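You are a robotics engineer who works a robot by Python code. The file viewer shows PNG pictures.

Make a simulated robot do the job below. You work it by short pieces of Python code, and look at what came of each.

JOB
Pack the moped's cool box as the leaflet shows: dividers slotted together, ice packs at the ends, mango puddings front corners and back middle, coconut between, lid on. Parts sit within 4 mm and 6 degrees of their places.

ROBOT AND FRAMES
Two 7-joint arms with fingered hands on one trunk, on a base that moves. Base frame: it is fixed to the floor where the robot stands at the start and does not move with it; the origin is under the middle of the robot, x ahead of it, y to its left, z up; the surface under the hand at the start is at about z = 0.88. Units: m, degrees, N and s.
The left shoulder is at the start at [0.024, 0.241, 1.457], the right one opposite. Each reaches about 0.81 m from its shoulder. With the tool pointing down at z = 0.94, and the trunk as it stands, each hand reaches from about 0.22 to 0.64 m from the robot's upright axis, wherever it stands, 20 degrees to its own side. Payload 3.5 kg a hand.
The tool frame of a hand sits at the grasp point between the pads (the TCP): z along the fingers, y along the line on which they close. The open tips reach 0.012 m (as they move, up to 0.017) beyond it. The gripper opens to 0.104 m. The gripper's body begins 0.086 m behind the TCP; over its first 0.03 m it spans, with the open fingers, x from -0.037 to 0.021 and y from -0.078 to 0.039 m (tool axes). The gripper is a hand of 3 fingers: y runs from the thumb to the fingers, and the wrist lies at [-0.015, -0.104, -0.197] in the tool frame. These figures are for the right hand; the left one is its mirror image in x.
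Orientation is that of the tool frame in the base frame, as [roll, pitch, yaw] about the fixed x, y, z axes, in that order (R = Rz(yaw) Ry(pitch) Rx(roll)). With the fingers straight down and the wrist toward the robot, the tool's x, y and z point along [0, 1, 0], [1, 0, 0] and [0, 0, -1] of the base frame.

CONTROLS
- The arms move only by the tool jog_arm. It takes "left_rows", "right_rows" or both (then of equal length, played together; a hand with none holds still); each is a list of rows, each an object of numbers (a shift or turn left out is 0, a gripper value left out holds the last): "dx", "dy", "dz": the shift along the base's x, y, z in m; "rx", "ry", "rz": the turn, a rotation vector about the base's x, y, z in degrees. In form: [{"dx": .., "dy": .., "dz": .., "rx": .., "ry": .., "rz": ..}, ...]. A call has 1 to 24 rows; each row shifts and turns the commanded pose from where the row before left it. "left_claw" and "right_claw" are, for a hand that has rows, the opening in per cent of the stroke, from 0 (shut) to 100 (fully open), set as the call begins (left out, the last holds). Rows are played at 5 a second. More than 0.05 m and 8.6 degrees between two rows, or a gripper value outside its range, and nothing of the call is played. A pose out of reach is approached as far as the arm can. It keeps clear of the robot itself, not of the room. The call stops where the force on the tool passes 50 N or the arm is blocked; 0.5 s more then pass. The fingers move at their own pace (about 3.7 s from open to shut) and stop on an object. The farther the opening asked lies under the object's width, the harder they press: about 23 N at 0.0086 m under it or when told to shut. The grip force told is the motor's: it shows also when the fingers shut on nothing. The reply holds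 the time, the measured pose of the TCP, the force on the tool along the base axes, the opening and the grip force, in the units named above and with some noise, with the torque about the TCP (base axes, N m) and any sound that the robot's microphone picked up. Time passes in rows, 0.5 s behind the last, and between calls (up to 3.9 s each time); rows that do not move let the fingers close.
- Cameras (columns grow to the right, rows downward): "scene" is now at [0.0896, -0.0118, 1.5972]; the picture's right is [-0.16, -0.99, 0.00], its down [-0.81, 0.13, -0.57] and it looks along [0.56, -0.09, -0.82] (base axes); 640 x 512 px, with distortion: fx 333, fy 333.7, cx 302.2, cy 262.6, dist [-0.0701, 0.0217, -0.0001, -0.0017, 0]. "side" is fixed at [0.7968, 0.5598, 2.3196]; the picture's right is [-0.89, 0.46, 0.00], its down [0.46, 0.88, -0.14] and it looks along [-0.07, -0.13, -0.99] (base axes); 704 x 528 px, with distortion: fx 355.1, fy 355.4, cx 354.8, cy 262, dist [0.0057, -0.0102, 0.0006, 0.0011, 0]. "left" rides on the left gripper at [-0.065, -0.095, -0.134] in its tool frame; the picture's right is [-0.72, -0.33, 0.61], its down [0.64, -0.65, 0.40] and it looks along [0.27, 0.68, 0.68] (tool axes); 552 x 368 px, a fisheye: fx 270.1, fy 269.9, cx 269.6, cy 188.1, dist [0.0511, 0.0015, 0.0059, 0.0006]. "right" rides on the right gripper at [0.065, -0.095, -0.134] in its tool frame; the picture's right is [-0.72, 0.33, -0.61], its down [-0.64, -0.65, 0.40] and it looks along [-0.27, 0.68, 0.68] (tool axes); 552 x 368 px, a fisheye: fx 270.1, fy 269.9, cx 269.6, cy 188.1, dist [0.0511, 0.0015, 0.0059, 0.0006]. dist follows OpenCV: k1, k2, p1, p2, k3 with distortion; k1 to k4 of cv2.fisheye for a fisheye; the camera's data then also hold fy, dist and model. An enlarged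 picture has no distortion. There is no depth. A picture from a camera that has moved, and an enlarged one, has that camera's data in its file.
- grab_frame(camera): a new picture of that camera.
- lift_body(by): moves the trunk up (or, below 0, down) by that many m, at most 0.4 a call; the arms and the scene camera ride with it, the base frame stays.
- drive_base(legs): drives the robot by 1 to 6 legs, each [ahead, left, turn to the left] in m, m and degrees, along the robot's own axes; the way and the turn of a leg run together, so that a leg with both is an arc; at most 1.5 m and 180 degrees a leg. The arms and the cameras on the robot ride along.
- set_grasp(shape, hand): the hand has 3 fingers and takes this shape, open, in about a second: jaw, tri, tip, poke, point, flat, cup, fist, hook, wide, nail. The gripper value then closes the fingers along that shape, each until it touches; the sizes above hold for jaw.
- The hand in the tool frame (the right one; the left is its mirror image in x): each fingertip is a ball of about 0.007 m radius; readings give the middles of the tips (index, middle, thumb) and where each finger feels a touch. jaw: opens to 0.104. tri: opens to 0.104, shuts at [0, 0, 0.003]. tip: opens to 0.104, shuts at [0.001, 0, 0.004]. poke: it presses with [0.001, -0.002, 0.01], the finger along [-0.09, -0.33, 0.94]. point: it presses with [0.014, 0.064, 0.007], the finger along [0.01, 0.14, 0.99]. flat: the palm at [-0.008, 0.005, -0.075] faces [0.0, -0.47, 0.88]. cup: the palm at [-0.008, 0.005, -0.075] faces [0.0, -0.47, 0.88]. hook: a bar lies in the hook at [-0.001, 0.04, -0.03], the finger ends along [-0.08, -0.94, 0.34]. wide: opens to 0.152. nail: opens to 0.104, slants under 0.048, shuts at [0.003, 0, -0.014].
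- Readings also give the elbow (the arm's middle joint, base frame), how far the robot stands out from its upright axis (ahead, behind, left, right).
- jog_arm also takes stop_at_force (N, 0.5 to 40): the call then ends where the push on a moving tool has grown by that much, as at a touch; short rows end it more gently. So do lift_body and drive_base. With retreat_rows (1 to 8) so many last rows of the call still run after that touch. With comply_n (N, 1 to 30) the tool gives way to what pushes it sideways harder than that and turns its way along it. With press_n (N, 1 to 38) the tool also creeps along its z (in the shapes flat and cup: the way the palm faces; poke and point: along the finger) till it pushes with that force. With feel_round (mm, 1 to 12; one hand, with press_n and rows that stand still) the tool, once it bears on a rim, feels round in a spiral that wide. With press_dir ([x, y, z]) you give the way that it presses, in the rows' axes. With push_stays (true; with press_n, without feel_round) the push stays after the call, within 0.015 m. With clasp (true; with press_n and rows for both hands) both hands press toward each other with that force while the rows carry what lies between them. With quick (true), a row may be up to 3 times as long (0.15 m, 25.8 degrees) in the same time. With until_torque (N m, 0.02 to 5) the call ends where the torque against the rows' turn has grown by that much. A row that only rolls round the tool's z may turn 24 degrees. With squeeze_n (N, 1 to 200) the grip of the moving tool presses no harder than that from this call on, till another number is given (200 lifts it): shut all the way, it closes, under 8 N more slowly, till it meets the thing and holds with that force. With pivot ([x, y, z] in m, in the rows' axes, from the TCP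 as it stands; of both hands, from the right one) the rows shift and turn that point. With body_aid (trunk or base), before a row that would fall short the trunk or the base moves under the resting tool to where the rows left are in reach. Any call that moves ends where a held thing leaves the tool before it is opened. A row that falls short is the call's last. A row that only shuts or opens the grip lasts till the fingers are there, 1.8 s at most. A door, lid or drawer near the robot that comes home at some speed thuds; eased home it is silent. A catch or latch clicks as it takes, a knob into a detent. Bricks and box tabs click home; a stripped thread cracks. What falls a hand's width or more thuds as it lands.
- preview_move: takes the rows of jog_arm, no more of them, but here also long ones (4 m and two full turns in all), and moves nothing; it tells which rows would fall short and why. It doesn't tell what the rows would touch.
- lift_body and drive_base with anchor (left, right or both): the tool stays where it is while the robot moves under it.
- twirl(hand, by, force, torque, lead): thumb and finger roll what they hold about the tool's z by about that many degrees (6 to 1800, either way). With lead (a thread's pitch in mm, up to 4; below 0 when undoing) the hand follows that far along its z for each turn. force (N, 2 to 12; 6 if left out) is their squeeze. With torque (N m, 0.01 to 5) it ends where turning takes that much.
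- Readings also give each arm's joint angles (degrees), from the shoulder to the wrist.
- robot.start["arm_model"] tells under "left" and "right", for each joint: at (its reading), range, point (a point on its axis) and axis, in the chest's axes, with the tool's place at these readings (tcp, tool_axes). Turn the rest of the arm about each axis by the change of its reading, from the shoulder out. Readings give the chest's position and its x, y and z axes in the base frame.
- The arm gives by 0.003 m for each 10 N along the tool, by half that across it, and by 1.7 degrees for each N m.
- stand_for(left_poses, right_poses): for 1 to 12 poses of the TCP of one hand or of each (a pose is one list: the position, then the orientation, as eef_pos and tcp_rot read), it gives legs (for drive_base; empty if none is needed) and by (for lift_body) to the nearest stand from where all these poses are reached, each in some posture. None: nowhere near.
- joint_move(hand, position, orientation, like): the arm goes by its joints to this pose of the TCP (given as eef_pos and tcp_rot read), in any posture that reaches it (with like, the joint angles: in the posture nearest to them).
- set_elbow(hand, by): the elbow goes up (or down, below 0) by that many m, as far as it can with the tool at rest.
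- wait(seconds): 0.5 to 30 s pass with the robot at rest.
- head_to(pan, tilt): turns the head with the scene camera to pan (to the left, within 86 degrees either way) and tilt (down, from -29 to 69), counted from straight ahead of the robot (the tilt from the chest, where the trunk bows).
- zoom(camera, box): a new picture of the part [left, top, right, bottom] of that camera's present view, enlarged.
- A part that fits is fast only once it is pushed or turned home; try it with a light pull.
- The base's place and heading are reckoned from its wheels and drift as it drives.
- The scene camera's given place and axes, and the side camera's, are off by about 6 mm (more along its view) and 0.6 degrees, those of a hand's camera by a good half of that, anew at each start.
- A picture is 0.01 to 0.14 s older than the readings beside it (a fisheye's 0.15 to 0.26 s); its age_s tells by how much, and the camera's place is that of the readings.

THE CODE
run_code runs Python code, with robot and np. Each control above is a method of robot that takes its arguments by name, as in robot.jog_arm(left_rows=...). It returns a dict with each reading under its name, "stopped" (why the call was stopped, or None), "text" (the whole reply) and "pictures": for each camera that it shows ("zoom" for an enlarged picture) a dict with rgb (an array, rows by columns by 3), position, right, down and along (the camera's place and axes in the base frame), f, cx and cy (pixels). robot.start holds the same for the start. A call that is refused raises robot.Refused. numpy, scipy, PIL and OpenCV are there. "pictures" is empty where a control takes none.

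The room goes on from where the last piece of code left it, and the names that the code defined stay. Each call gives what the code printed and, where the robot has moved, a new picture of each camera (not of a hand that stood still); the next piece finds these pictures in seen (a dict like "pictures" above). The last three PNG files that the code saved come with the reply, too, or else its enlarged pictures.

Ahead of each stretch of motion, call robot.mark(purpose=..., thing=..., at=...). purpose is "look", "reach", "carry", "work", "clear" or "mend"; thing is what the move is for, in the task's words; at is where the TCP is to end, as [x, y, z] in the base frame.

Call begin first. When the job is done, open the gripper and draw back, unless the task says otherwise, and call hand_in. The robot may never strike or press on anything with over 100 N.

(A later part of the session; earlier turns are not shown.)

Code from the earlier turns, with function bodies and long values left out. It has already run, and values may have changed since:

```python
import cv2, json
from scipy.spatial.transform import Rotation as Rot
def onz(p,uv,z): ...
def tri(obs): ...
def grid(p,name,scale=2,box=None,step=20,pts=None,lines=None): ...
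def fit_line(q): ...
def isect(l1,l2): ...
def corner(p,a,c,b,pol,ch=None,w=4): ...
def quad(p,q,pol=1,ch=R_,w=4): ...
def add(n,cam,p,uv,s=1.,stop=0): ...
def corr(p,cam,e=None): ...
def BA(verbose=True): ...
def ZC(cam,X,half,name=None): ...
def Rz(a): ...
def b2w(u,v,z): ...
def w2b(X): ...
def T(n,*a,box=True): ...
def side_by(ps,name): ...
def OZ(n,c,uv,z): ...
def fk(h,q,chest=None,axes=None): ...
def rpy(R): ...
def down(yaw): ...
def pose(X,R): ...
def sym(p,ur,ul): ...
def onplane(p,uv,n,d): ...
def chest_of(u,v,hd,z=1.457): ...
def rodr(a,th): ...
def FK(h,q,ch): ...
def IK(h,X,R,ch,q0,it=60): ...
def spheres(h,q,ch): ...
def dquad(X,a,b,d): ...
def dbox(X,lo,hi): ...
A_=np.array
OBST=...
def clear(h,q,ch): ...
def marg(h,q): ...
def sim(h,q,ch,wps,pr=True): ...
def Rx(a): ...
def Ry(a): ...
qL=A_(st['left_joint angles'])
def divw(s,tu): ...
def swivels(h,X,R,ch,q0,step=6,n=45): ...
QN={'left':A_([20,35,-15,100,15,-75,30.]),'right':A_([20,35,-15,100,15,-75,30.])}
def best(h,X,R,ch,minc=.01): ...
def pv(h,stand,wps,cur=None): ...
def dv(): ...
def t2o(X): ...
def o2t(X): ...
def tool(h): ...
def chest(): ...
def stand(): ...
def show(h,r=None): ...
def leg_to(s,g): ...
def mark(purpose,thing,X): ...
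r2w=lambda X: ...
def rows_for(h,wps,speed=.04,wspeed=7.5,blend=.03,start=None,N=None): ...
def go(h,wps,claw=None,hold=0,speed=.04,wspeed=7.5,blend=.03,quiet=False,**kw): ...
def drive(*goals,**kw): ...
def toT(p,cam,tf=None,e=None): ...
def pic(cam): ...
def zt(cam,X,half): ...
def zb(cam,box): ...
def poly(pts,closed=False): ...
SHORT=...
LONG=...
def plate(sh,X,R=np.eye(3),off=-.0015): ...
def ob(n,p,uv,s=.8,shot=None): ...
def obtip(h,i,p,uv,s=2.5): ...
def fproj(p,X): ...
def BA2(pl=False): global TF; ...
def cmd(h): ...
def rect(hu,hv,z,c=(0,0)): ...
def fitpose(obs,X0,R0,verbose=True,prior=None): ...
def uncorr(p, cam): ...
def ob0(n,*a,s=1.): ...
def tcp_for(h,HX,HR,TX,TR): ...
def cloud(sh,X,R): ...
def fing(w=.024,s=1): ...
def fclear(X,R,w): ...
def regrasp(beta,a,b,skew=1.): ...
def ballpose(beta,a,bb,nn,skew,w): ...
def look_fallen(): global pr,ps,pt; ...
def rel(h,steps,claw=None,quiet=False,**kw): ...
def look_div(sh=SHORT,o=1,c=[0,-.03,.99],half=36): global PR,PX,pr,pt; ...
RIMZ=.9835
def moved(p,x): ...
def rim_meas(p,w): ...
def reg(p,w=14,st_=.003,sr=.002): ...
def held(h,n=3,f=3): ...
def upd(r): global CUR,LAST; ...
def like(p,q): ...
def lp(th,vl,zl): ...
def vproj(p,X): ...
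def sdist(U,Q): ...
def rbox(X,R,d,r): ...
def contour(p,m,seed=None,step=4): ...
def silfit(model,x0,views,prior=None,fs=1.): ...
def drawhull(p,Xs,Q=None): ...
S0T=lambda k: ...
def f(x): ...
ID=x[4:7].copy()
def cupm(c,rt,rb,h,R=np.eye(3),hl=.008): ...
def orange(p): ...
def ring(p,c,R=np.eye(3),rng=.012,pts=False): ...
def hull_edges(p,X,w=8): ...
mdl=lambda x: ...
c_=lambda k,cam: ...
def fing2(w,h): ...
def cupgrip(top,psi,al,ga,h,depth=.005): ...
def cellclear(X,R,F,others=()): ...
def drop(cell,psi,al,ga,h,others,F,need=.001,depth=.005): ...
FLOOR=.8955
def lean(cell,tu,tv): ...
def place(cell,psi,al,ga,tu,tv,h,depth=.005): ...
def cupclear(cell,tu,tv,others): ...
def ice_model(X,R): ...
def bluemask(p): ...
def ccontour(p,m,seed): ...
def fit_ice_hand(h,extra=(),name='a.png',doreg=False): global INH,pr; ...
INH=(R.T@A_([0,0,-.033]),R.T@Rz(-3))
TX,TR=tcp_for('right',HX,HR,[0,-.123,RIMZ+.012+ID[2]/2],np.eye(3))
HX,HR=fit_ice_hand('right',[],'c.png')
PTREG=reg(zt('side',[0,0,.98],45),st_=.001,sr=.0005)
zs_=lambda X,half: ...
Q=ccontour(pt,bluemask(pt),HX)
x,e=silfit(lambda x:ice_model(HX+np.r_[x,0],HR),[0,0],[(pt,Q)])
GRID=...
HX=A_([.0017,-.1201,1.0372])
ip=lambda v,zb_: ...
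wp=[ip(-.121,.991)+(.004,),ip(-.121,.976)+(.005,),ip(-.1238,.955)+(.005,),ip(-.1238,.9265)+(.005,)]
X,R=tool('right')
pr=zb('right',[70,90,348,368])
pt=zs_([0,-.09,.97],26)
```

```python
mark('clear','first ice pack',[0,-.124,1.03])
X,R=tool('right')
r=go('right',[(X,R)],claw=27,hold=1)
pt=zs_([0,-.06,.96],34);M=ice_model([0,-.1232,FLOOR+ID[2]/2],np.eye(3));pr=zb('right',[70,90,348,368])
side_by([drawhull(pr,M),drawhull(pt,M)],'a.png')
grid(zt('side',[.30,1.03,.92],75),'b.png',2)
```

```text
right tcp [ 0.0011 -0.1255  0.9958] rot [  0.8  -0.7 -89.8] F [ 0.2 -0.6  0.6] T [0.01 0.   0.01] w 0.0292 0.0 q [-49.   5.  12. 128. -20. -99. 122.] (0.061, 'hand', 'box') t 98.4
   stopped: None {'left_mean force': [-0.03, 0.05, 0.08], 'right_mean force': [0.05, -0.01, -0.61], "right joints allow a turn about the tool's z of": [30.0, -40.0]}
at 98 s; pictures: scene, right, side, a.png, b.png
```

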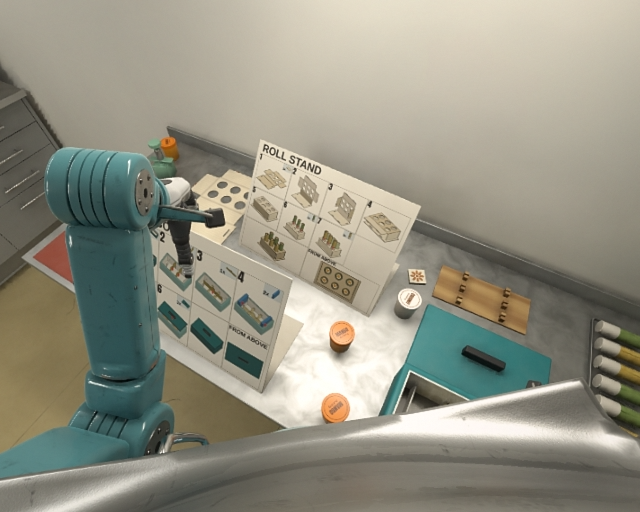

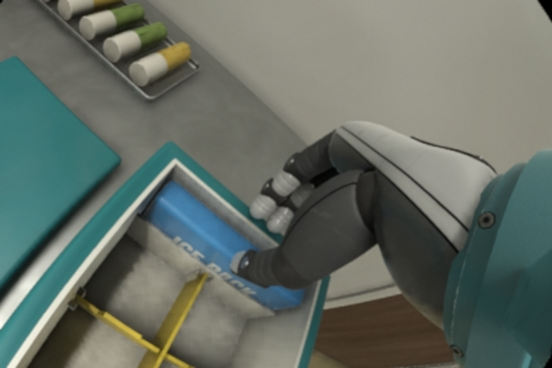

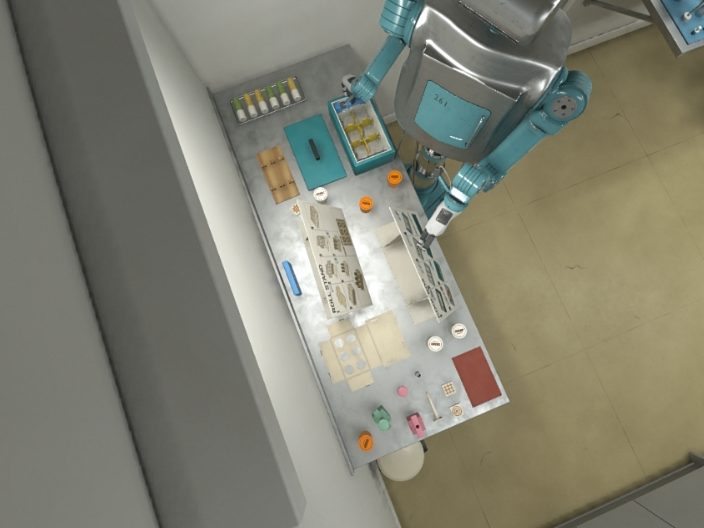

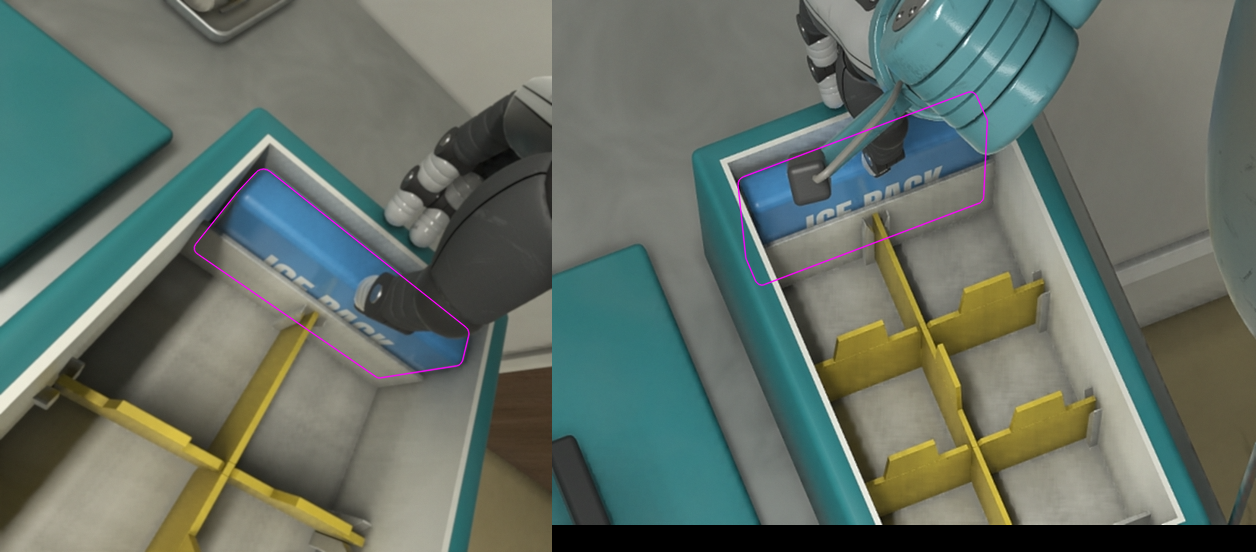

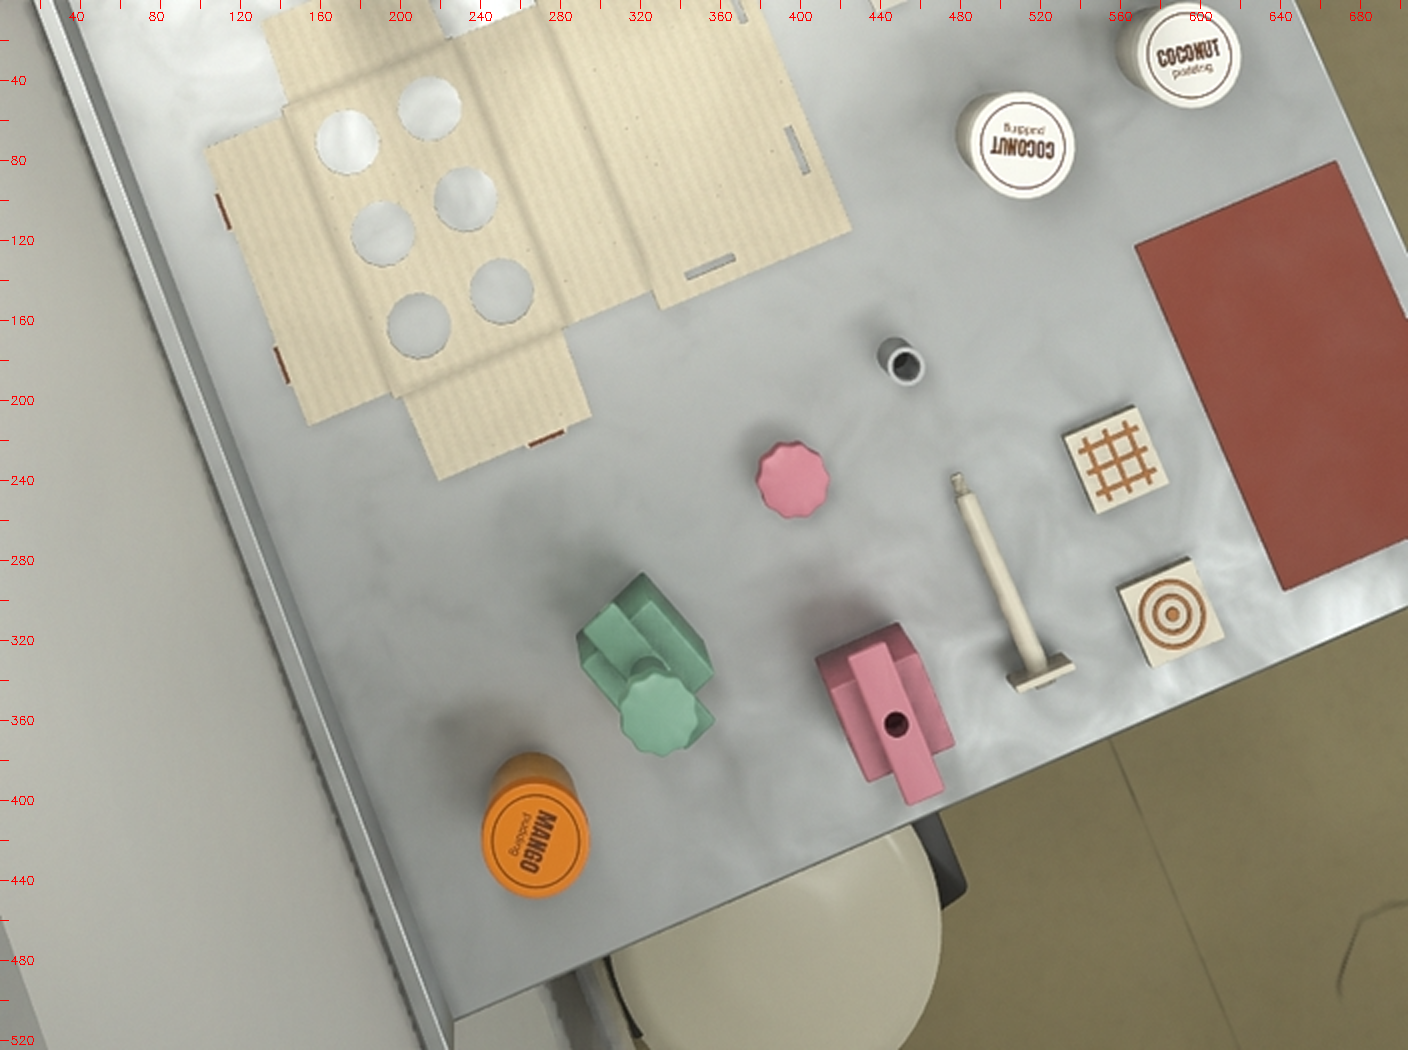

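```python
tg=zt('side',[.30,1.03,.92],75);sg_=zb('scene',[130,115,230,195]);grid(sg_,'a.png',2)
sc=zb('scene',[0,60,140,320]);grid(sc,'b.png',1.5)
tc=zb('side',[440,340,704,528]);grid(tc,'c.png',1.5)
CUPS={}
for n,c in{'m1':(-.052,.236),'m2':(.097,.294),'m3':(.4405,1.127),'c1':(.253,.189),'c2':(.0666,.899),'c3':(-.038,.8895)}.items():
    o=ring(zt('side',[*c,.945],16),[*c,.945]);CUPS[n]=o[0];print(n,o)
```

```text
m1 (array([-0.0521,  0.2373,  0.945 ]), np.float64(0.022583464398331785), 72)
m2 (array([0.0976, 0.2944, 0.945 ]), np.float64(0.022581491596359332), 72)
m3 (array([0.4431, 1.1326, 0.945 ]), np.float64(0.02261130914616804), 72)
c1 (array([0.2538, 0.1895, 0.945 ]), np.float64(0.022569933179570893), 72)
c2 (array([0.0639, 0.9037, 0.945 ]), np.float64(0.022602619651330317), 72)
c3 (array([-0.0394,  0.894 ,  0.945 ]), np.float64(0.022605021029205884), 72)
at 98 s; pictures: a.png, b.png, c.png
```

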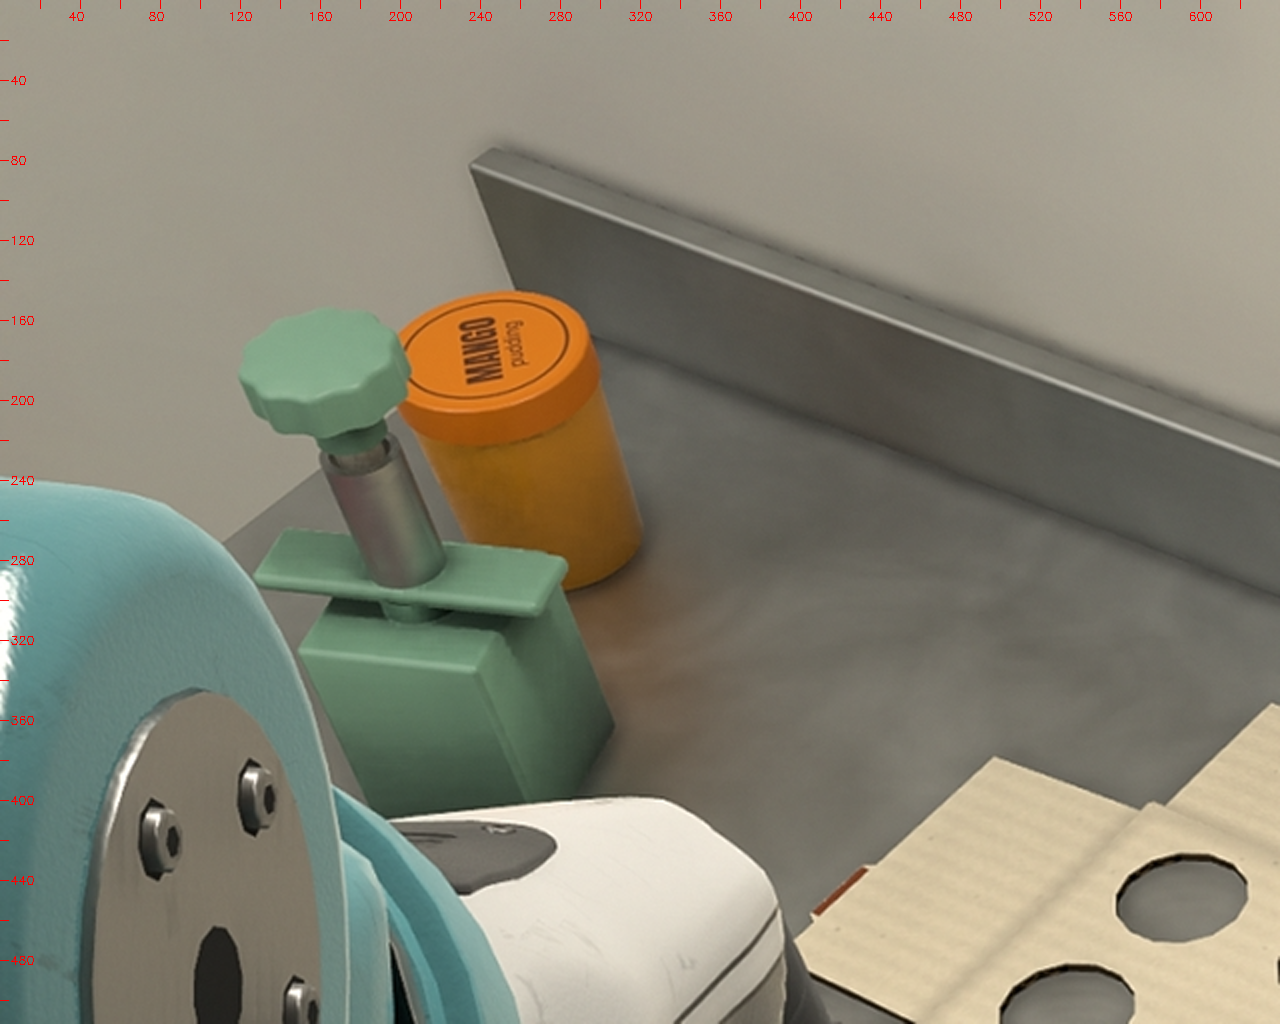

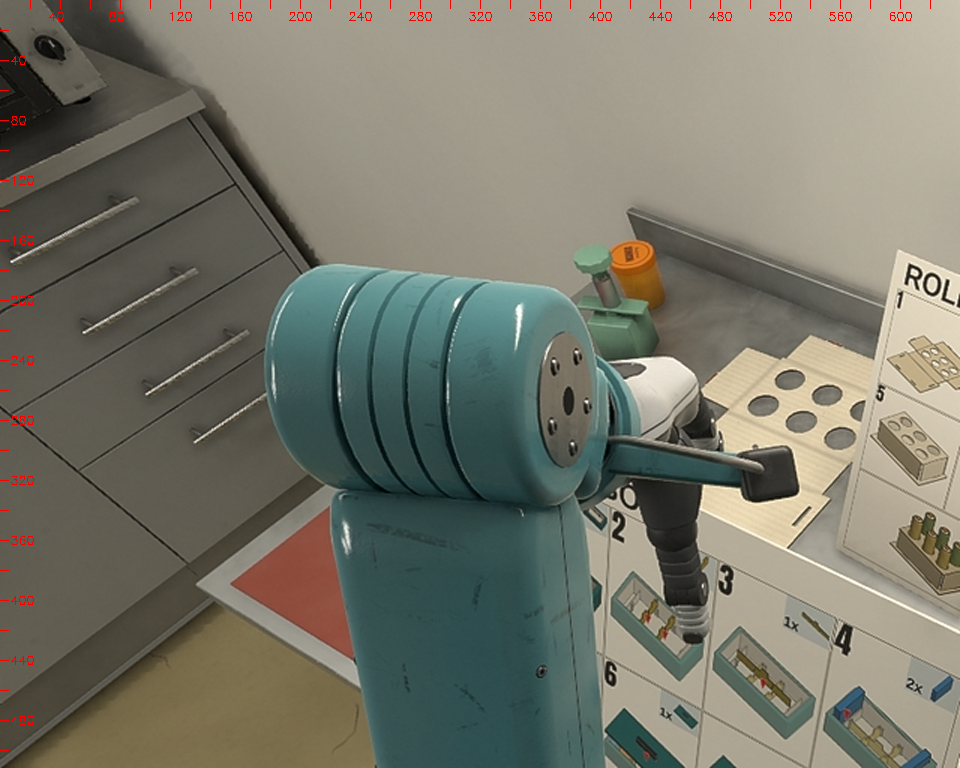

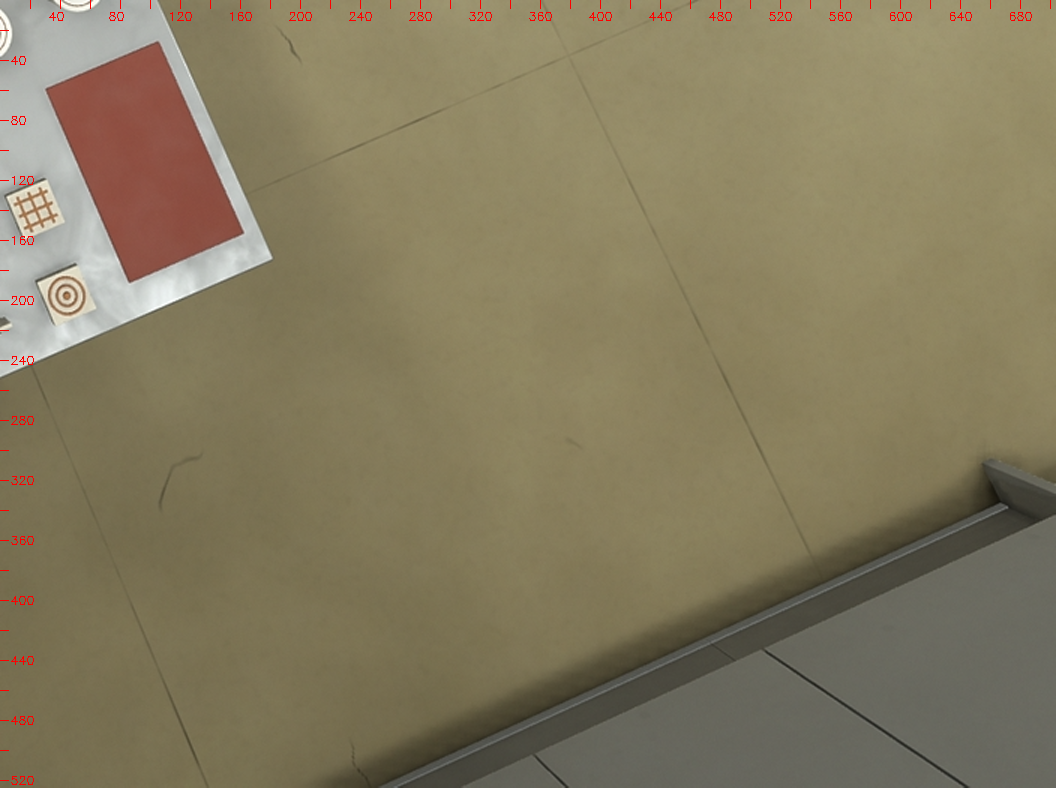

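```python
print('knob',tri([(tg,(329,358)),(sg_,(161,176))]),'m3',tri([(tg,(267,421)),(sg_,(245,175))]),'upstand',tri([(tg,(222,521)),(sg_,(235,82))]))
print('cabinet',onz(tc,(260,524),0),onz(tc,(660,335),0),onz(sc,(0,510),0))
pw=zt('side',[.45,.46,.95],50);grid(pw,'a.png',2)
print([onz(tg,uv,.94) for uv in[(100,200),(108,200),(118,200)]])
OBST['green']=lambda X:dbox(X,[.305,1.045,.88],[.385,1.13,1.015])
OBST['pink']=lambda X:dbox(X,[.2,1.11,.88],[.28,1.2,.96])
def bestq(h,X,R,ch,seed=None,top=1):
    qs=swivels(h,A_(X,float),R,ch,QN[h] if seed is None else seed,8,40)
    c=sorted([(round(min(marg(h,q),25)/25+min(clear(h,q,ch)[0],.05)/.02,2),marg(h,q),clear(h,q,ch),q.round(0).tolist()) for q in qs],reverse=True);return c[:top]
for stn in[(-.272,1.28,38,1.49),(-.272,1.35,38,1.49),(-.272,1.2,45,1.49),(-.22,1.4,20,1.49)]:
    for yaw in(0,-20,-35):print(stn,yaw,bestq('right',CUPS['m3']+[0,0,-.002],down(yaw),chest_of(*stn)))
print()
for al in(14,18,22):
    R=Ry(al)@down(0);X=A_([.4825,.464,.957-.007-.016*np.sin(np.radians(al))])-R@[0,0,.0035]
    for stn in[(-.275,.48,-90,1.49),(-.275,.48,-90,1.45),(-.275,.42,-75,1.45),(-.275,.55,-90,1.45)]:
        ch=chest_of(*stn);print(al,stn,round(np.linalg.norm(FK('left',qL,ch)[2][1]-(X+R@[.015,-.104,-.197])),3),bestq('left',X,R,ch))
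```

```text
knob (array([0.3584, 1.0786, 1.0111]), [1.7, 1.7]) m3 (array([0.4455, 1.1334, 0.9404]), [1.5, 1.5]) upstand (array([0.5246, 1.2128, 0.9299]), [2.4, 2.4])
cabinet [-0.217   2.3085  0.    ] [-1.2576  2.2977  0.    ] [-0.48    2.2946  0.    ]
[array([0.5255, 0.861 , 0.94  ]), array([0.5175, 0.8642, 0.94  ]), array([0.5076, 0.8683, 0.94  ])]
(-0.272, 1.28, 38, 1.49) 0 [(0.65, 37.0, (-0.007, 'hand', 'green'), [51.0, 46.0, -105.0, 39.0, 47.0, -17.0, 82.0])]
(-0.272, 1.28, 38, 1.49) -20 [(1.2, 35.0, (0.004, 'hand', 'green'), [53.0, 42.0, -107.0, 37.0, 49.0, -31.0, 98.0])]
(-0.272, 1.28, 38, 1.49) -35 [(1.67, 23.0, (0.015, 'hand', 'green'), [57.0, 33.0, -122.0, 25.0, 71.0, -36.0, 103.0])]
(-0.272, 1.35, 38, 1.49) 0 [(0.65, 34.0, (-0.007, 'hand', 'green'), [50.0, 51.0, -110.0, 36.0, 59.0, -8.0, 74.0])]
(-0.272, 1.35, 38, 1.49) -20 [(1.2, 36.0, (0.004, 'hand', 'green'), [52.0, 48.0, -111.0, 38.0, 51.0, -24.0, 98.0])]
(-0.272, 1.35, 38, 1.49) -35 [(1.75, 29.0, (0.015, 'hand', 'green'), [53.0, 43.0, -114.0, 31.0, 62.0, -33.0, 102.0])]
(-0.272, 1.2, 45, 1.49) 0 [(0.65, 45.0, (-0.007, 'hand', 'green'), [50.0, 49.0, -100.0, 47.0, 36.0, -26.0, 95.0])]
(-0.272, 1.2, 45, 1.49) -20 [(1.2, 41.0, (0.004, 'hand', 'green'), [53.0, 44.0, -103.0, 43.0, 44.0, -39.0, 107.0])]
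(-0.272, 1.2, 45, 1.49) -35 [(1.75, 30.0, (0.015, 'hand', 'green'), [56.0, 36.0, -113.0, 32.0, 61.0, -44.0, 111.0])]
(-0.22, 1.4, 20, 1.49) 0 [(0.65, 25.0, (-0.007, 'hand', 'green'), [57.0, 34.0, -120.0, 27.0, 97.0, -8.0, 33.0])]
(-0.22, 1.4, 20, 1.49) -20 [(1.2, 28.0, (0.004, 'hand', 'green'), [58.0, 6.0, 117.0, 30.0, -80.0, -14.0, -13.0])]
(-0.22, 1.4, 20, 1.49) -35 [(1.47, 18.0, (0.015, 'hand', 'green'), [58.0, 24.0, -128.0, 20.0, 76.0, -30.0, 91.0])]

14 (-0.275, 0.48, -90, 1.49) 0.564 [(0.2, 39.0, (-0.016, 'hand', 'back'), [6.0, 36.0, 107.0, 41.0, -11.0, -53.0, -12.0])]
14 (-0.275, 0.48, -90, 1.45) 0.542 [(0.2, 52.0, (-0.016, 'hand', 'back'), [-9.0, 32.0, 85.0, 55.0, 11.0, -63.0, 4.0])]
14 (-0.275, 0.42, -75, 1.45) 0.543 [(0.2, 52.0, (-0.016, 'hand', 'back'), [22.0, 30.0, 92.0, 54.0, -16.0, -62.0, -17.0])]
14 (-0.275, 0.55, -90, 1.45) 0.543 [(0.2, 52.0, (-0.016, 'hand', 'back'), [12.0, 32.0, 92.0, 54.0, -12.0, -63.0, -1.0])]
18 (-0.275, 0.48, -90, 1.49) 0.575 [(-0.1, 29.0, (-0.022, 'hand', 'back'), [7.0, 43.0, 115.0, 31.0, -20.0, -52.0, -13.0])]
18 (-0.275, 0.48, -90, 1.45) 0.554 [(-0.1, 46.0, (-0.022, 'hand', 'back'), [2.0, 37.0, 99.0, 48.0, -5.0, -65.0, -7.0])]
18 (-0.275, 0.42, -75, 1.45) 0.555 [(-0.1, 45.0, (-0.022, 'hand', 'back'), [29.0, 35.0, 102.0, 47.0, -29.0, -61.0, -21.0])]
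18 (-0.275, 0.55, -90, 1.45) 0.555 [(-0.1, 45.0, (-0.022, 'hand', 'back'), [19.0, 37.0, 102.0, 47.0, -23.0, -62.0, -7.0])]
22 (-0.275, 0.48, -90, 1.49) 0.588 []
22 (-0.275, 0.48, -90, 1.45) 0.567 [(-0.4, 37.0, (-0.028, 'hand', 'back'), [8.0, 43.0, 110.0, 39.0, -18.0, -64.0, -12.0])]
22 (-0.275, 0.42, -75, 1.45) 0.568 [(-0.4, 36.0, (-0.028, 'hand', 'back'), [-10.0, 54.0, 27.0, 38.0, 52.0, -56.0, 19.0])]
22 (-0.275, 0.55, -90, 1.45) 0.568 [(-0.4, 36.0, (-0.028, 'hand', 'back'), [21.0, 43.0, 108.0, 38.0, -31.0, -62.0, -7.0])]
at 98 s; pictures: a.png
```

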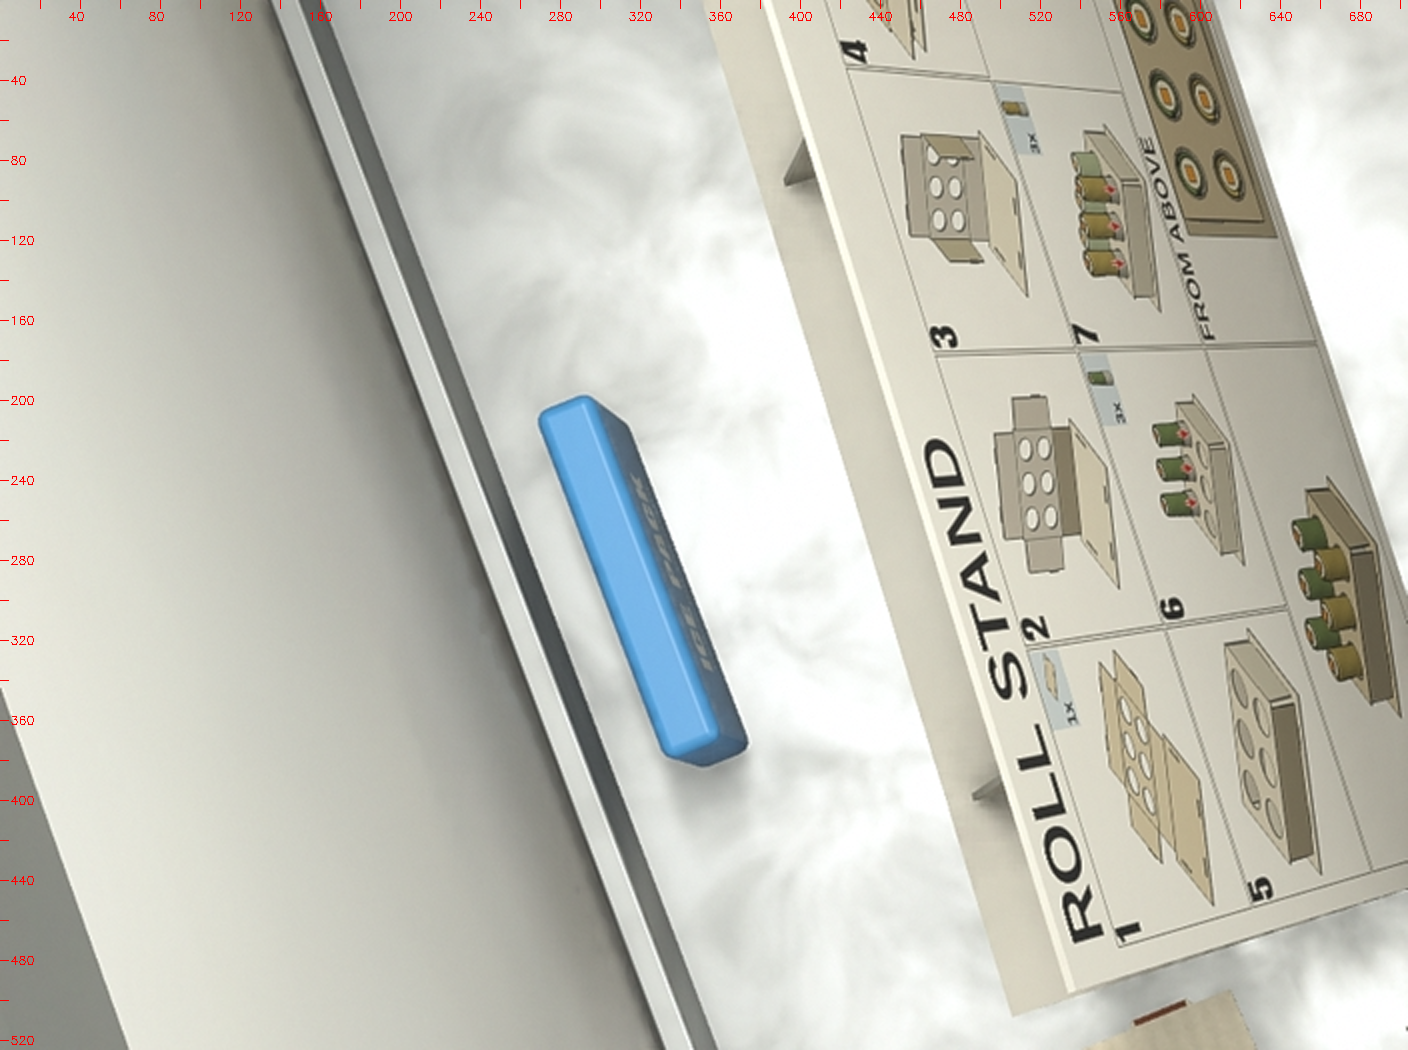

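```python
import inspect, time
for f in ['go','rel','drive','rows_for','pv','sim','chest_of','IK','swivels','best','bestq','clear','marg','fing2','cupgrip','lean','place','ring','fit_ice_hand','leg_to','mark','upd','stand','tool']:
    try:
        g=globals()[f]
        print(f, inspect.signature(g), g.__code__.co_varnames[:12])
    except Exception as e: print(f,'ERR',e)
print(OBST)
print(stand(), tool('right'), tool('left'))
p=pic('side'); grid(p,'a.png',2)
p=pic('scene'); grid(p,'b.png',2)
```

```text
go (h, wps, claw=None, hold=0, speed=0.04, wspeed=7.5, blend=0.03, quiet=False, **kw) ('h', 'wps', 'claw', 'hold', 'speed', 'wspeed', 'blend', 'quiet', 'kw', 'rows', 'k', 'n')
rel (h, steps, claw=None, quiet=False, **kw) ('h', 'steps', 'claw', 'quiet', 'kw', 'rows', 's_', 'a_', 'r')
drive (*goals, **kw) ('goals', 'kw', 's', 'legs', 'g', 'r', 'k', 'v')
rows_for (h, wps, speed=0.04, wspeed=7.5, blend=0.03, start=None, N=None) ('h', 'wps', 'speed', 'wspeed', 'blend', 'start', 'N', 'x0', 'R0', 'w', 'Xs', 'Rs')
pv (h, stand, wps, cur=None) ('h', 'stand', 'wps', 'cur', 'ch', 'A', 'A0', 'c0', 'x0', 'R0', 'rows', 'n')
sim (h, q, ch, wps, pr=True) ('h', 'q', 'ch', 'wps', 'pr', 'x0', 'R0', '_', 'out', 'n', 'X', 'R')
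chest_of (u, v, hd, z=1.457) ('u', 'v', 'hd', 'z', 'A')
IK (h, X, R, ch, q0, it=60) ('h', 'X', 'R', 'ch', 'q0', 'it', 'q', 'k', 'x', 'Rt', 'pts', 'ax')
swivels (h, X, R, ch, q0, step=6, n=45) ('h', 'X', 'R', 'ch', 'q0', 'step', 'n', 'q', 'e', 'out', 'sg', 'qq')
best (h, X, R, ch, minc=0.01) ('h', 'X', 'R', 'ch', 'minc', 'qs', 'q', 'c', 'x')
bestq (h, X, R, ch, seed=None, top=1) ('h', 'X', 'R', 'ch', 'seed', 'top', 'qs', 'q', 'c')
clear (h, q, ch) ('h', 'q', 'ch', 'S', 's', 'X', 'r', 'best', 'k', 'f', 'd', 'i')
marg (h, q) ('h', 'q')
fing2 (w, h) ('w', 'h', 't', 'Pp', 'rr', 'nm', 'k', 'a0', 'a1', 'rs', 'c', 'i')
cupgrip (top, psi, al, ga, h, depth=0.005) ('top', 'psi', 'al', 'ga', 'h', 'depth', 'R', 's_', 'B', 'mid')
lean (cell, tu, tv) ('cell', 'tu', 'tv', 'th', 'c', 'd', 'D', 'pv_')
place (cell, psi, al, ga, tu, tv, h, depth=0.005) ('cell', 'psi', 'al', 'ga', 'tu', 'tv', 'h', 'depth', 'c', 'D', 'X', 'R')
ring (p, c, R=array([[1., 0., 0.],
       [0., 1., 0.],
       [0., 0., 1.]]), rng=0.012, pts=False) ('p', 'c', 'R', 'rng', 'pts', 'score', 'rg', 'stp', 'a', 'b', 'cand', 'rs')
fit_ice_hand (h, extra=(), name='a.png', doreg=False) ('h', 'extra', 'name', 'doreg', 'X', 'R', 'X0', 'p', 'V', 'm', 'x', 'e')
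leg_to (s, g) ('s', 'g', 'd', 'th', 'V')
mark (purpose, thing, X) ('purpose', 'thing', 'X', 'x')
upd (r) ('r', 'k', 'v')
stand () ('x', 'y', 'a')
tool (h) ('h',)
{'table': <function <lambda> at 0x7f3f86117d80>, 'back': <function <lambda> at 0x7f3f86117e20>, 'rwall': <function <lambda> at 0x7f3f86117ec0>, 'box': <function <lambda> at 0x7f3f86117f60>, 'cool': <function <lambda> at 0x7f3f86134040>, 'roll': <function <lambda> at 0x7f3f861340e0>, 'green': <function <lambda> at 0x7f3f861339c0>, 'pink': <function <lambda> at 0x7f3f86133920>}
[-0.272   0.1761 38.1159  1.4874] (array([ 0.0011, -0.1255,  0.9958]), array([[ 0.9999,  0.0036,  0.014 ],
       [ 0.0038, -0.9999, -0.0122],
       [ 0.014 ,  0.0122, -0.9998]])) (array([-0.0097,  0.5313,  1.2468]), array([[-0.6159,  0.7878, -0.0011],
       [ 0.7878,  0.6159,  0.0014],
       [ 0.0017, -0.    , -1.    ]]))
at 98 s; pictures: a.png, b.png
```

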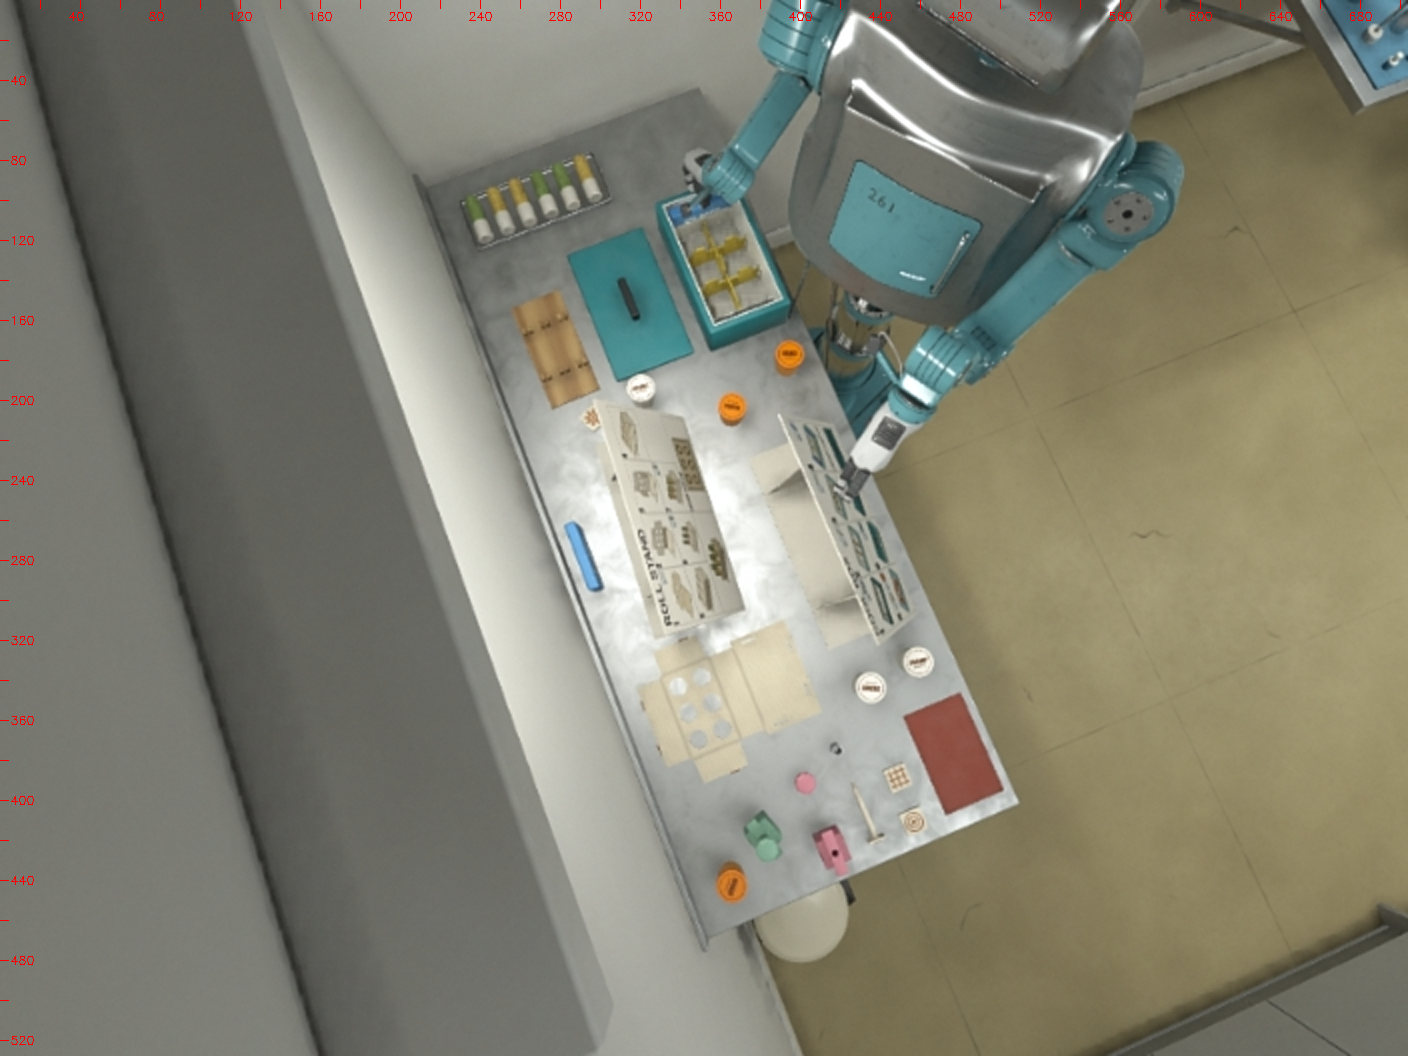

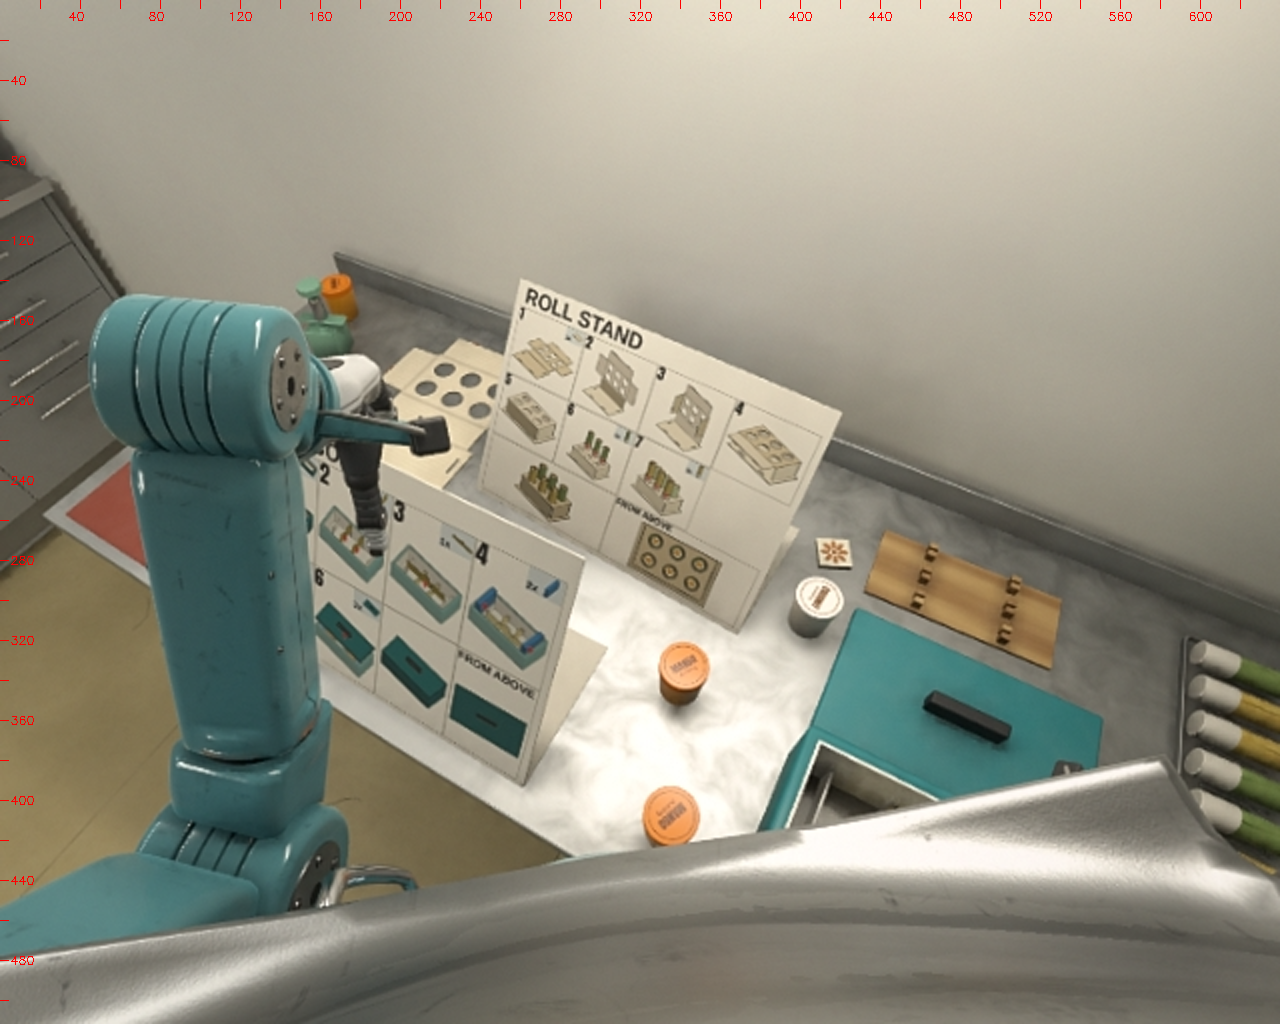

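```python
import dis
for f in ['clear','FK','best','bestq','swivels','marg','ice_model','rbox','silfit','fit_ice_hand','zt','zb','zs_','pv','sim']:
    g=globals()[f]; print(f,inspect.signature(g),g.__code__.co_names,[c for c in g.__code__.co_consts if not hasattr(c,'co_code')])
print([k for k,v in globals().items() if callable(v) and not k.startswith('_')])
p=zt('side',np.array([0.4825,0.464,0.93]),40); grid(p,'a.png',1)
p=zt('side',np.array([0.5,1.25,0.7]),60); grid(p,'b.png',1)
p=pic('right'); grid(p,'c.png',2)
```

```text
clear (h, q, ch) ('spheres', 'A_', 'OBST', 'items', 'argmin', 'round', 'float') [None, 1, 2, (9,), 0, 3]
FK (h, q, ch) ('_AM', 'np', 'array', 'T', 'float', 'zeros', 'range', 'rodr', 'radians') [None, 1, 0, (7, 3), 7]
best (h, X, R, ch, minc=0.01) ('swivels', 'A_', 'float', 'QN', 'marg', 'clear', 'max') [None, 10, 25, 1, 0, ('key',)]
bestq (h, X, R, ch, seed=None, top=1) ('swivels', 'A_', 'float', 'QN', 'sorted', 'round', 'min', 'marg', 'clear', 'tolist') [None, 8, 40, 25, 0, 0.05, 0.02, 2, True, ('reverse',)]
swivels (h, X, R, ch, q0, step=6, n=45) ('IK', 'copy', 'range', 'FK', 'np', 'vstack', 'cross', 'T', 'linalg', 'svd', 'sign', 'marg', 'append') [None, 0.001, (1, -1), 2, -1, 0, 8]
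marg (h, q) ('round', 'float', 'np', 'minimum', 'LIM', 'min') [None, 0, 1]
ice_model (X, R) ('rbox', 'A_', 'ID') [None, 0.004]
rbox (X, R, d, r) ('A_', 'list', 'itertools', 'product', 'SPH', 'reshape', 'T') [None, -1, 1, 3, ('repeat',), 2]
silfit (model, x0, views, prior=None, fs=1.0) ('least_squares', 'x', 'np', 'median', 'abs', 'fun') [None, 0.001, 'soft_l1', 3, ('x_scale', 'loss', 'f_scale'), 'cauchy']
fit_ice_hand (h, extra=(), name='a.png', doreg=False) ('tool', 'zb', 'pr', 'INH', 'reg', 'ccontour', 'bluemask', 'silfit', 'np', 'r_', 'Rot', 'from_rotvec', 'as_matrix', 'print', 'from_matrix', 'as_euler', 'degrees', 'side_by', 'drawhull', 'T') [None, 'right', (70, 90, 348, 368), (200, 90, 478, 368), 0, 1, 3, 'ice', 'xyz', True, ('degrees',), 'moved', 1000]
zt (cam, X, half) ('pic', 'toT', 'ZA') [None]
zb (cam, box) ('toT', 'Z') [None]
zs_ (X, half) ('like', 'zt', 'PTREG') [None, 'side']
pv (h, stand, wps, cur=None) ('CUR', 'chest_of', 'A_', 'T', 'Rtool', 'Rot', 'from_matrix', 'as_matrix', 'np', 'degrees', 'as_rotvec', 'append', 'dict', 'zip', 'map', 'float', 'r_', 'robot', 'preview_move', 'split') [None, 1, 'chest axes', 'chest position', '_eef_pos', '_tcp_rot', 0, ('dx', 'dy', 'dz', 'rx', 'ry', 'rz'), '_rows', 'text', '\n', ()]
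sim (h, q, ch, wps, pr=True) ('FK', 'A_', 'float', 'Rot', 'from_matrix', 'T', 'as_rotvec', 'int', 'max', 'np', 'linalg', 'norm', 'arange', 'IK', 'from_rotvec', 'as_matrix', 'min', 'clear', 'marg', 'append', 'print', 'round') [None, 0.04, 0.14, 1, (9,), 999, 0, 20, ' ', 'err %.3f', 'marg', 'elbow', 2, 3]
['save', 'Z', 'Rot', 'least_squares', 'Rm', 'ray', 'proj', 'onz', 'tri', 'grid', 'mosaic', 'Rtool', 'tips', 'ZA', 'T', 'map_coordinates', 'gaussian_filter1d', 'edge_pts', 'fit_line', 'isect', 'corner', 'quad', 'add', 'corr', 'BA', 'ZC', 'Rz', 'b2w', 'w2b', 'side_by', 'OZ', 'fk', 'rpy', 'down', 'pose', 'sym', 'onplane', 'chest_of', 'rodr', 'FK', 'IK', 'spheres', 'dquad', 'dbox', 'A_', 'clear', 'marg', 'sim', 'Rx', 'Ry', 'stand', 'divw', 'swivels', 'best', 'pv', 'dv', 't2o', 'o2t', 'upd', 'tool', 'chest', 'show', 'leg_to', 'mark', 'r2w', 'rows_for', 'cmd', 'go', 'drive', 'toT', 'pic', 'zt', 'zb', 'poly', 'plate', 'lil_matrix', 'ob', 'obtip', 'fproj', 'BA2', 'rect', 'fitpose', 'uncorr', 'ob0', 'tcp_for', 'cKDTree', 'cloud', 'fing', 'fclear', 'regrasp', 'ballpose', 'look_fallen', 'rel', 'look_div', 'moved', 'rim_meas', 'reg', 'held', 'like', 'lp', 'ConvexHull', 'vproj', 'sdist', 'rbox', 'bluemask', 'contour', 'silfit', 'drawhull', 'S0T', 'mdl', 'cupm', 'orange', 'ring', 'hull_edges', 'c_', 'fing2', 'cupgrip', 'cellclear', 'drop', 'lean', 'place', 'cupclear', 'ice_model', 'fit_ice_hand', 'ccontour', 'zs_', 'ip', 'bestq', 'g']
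at 98 s; pictures: a.png, b.png, c.png
```

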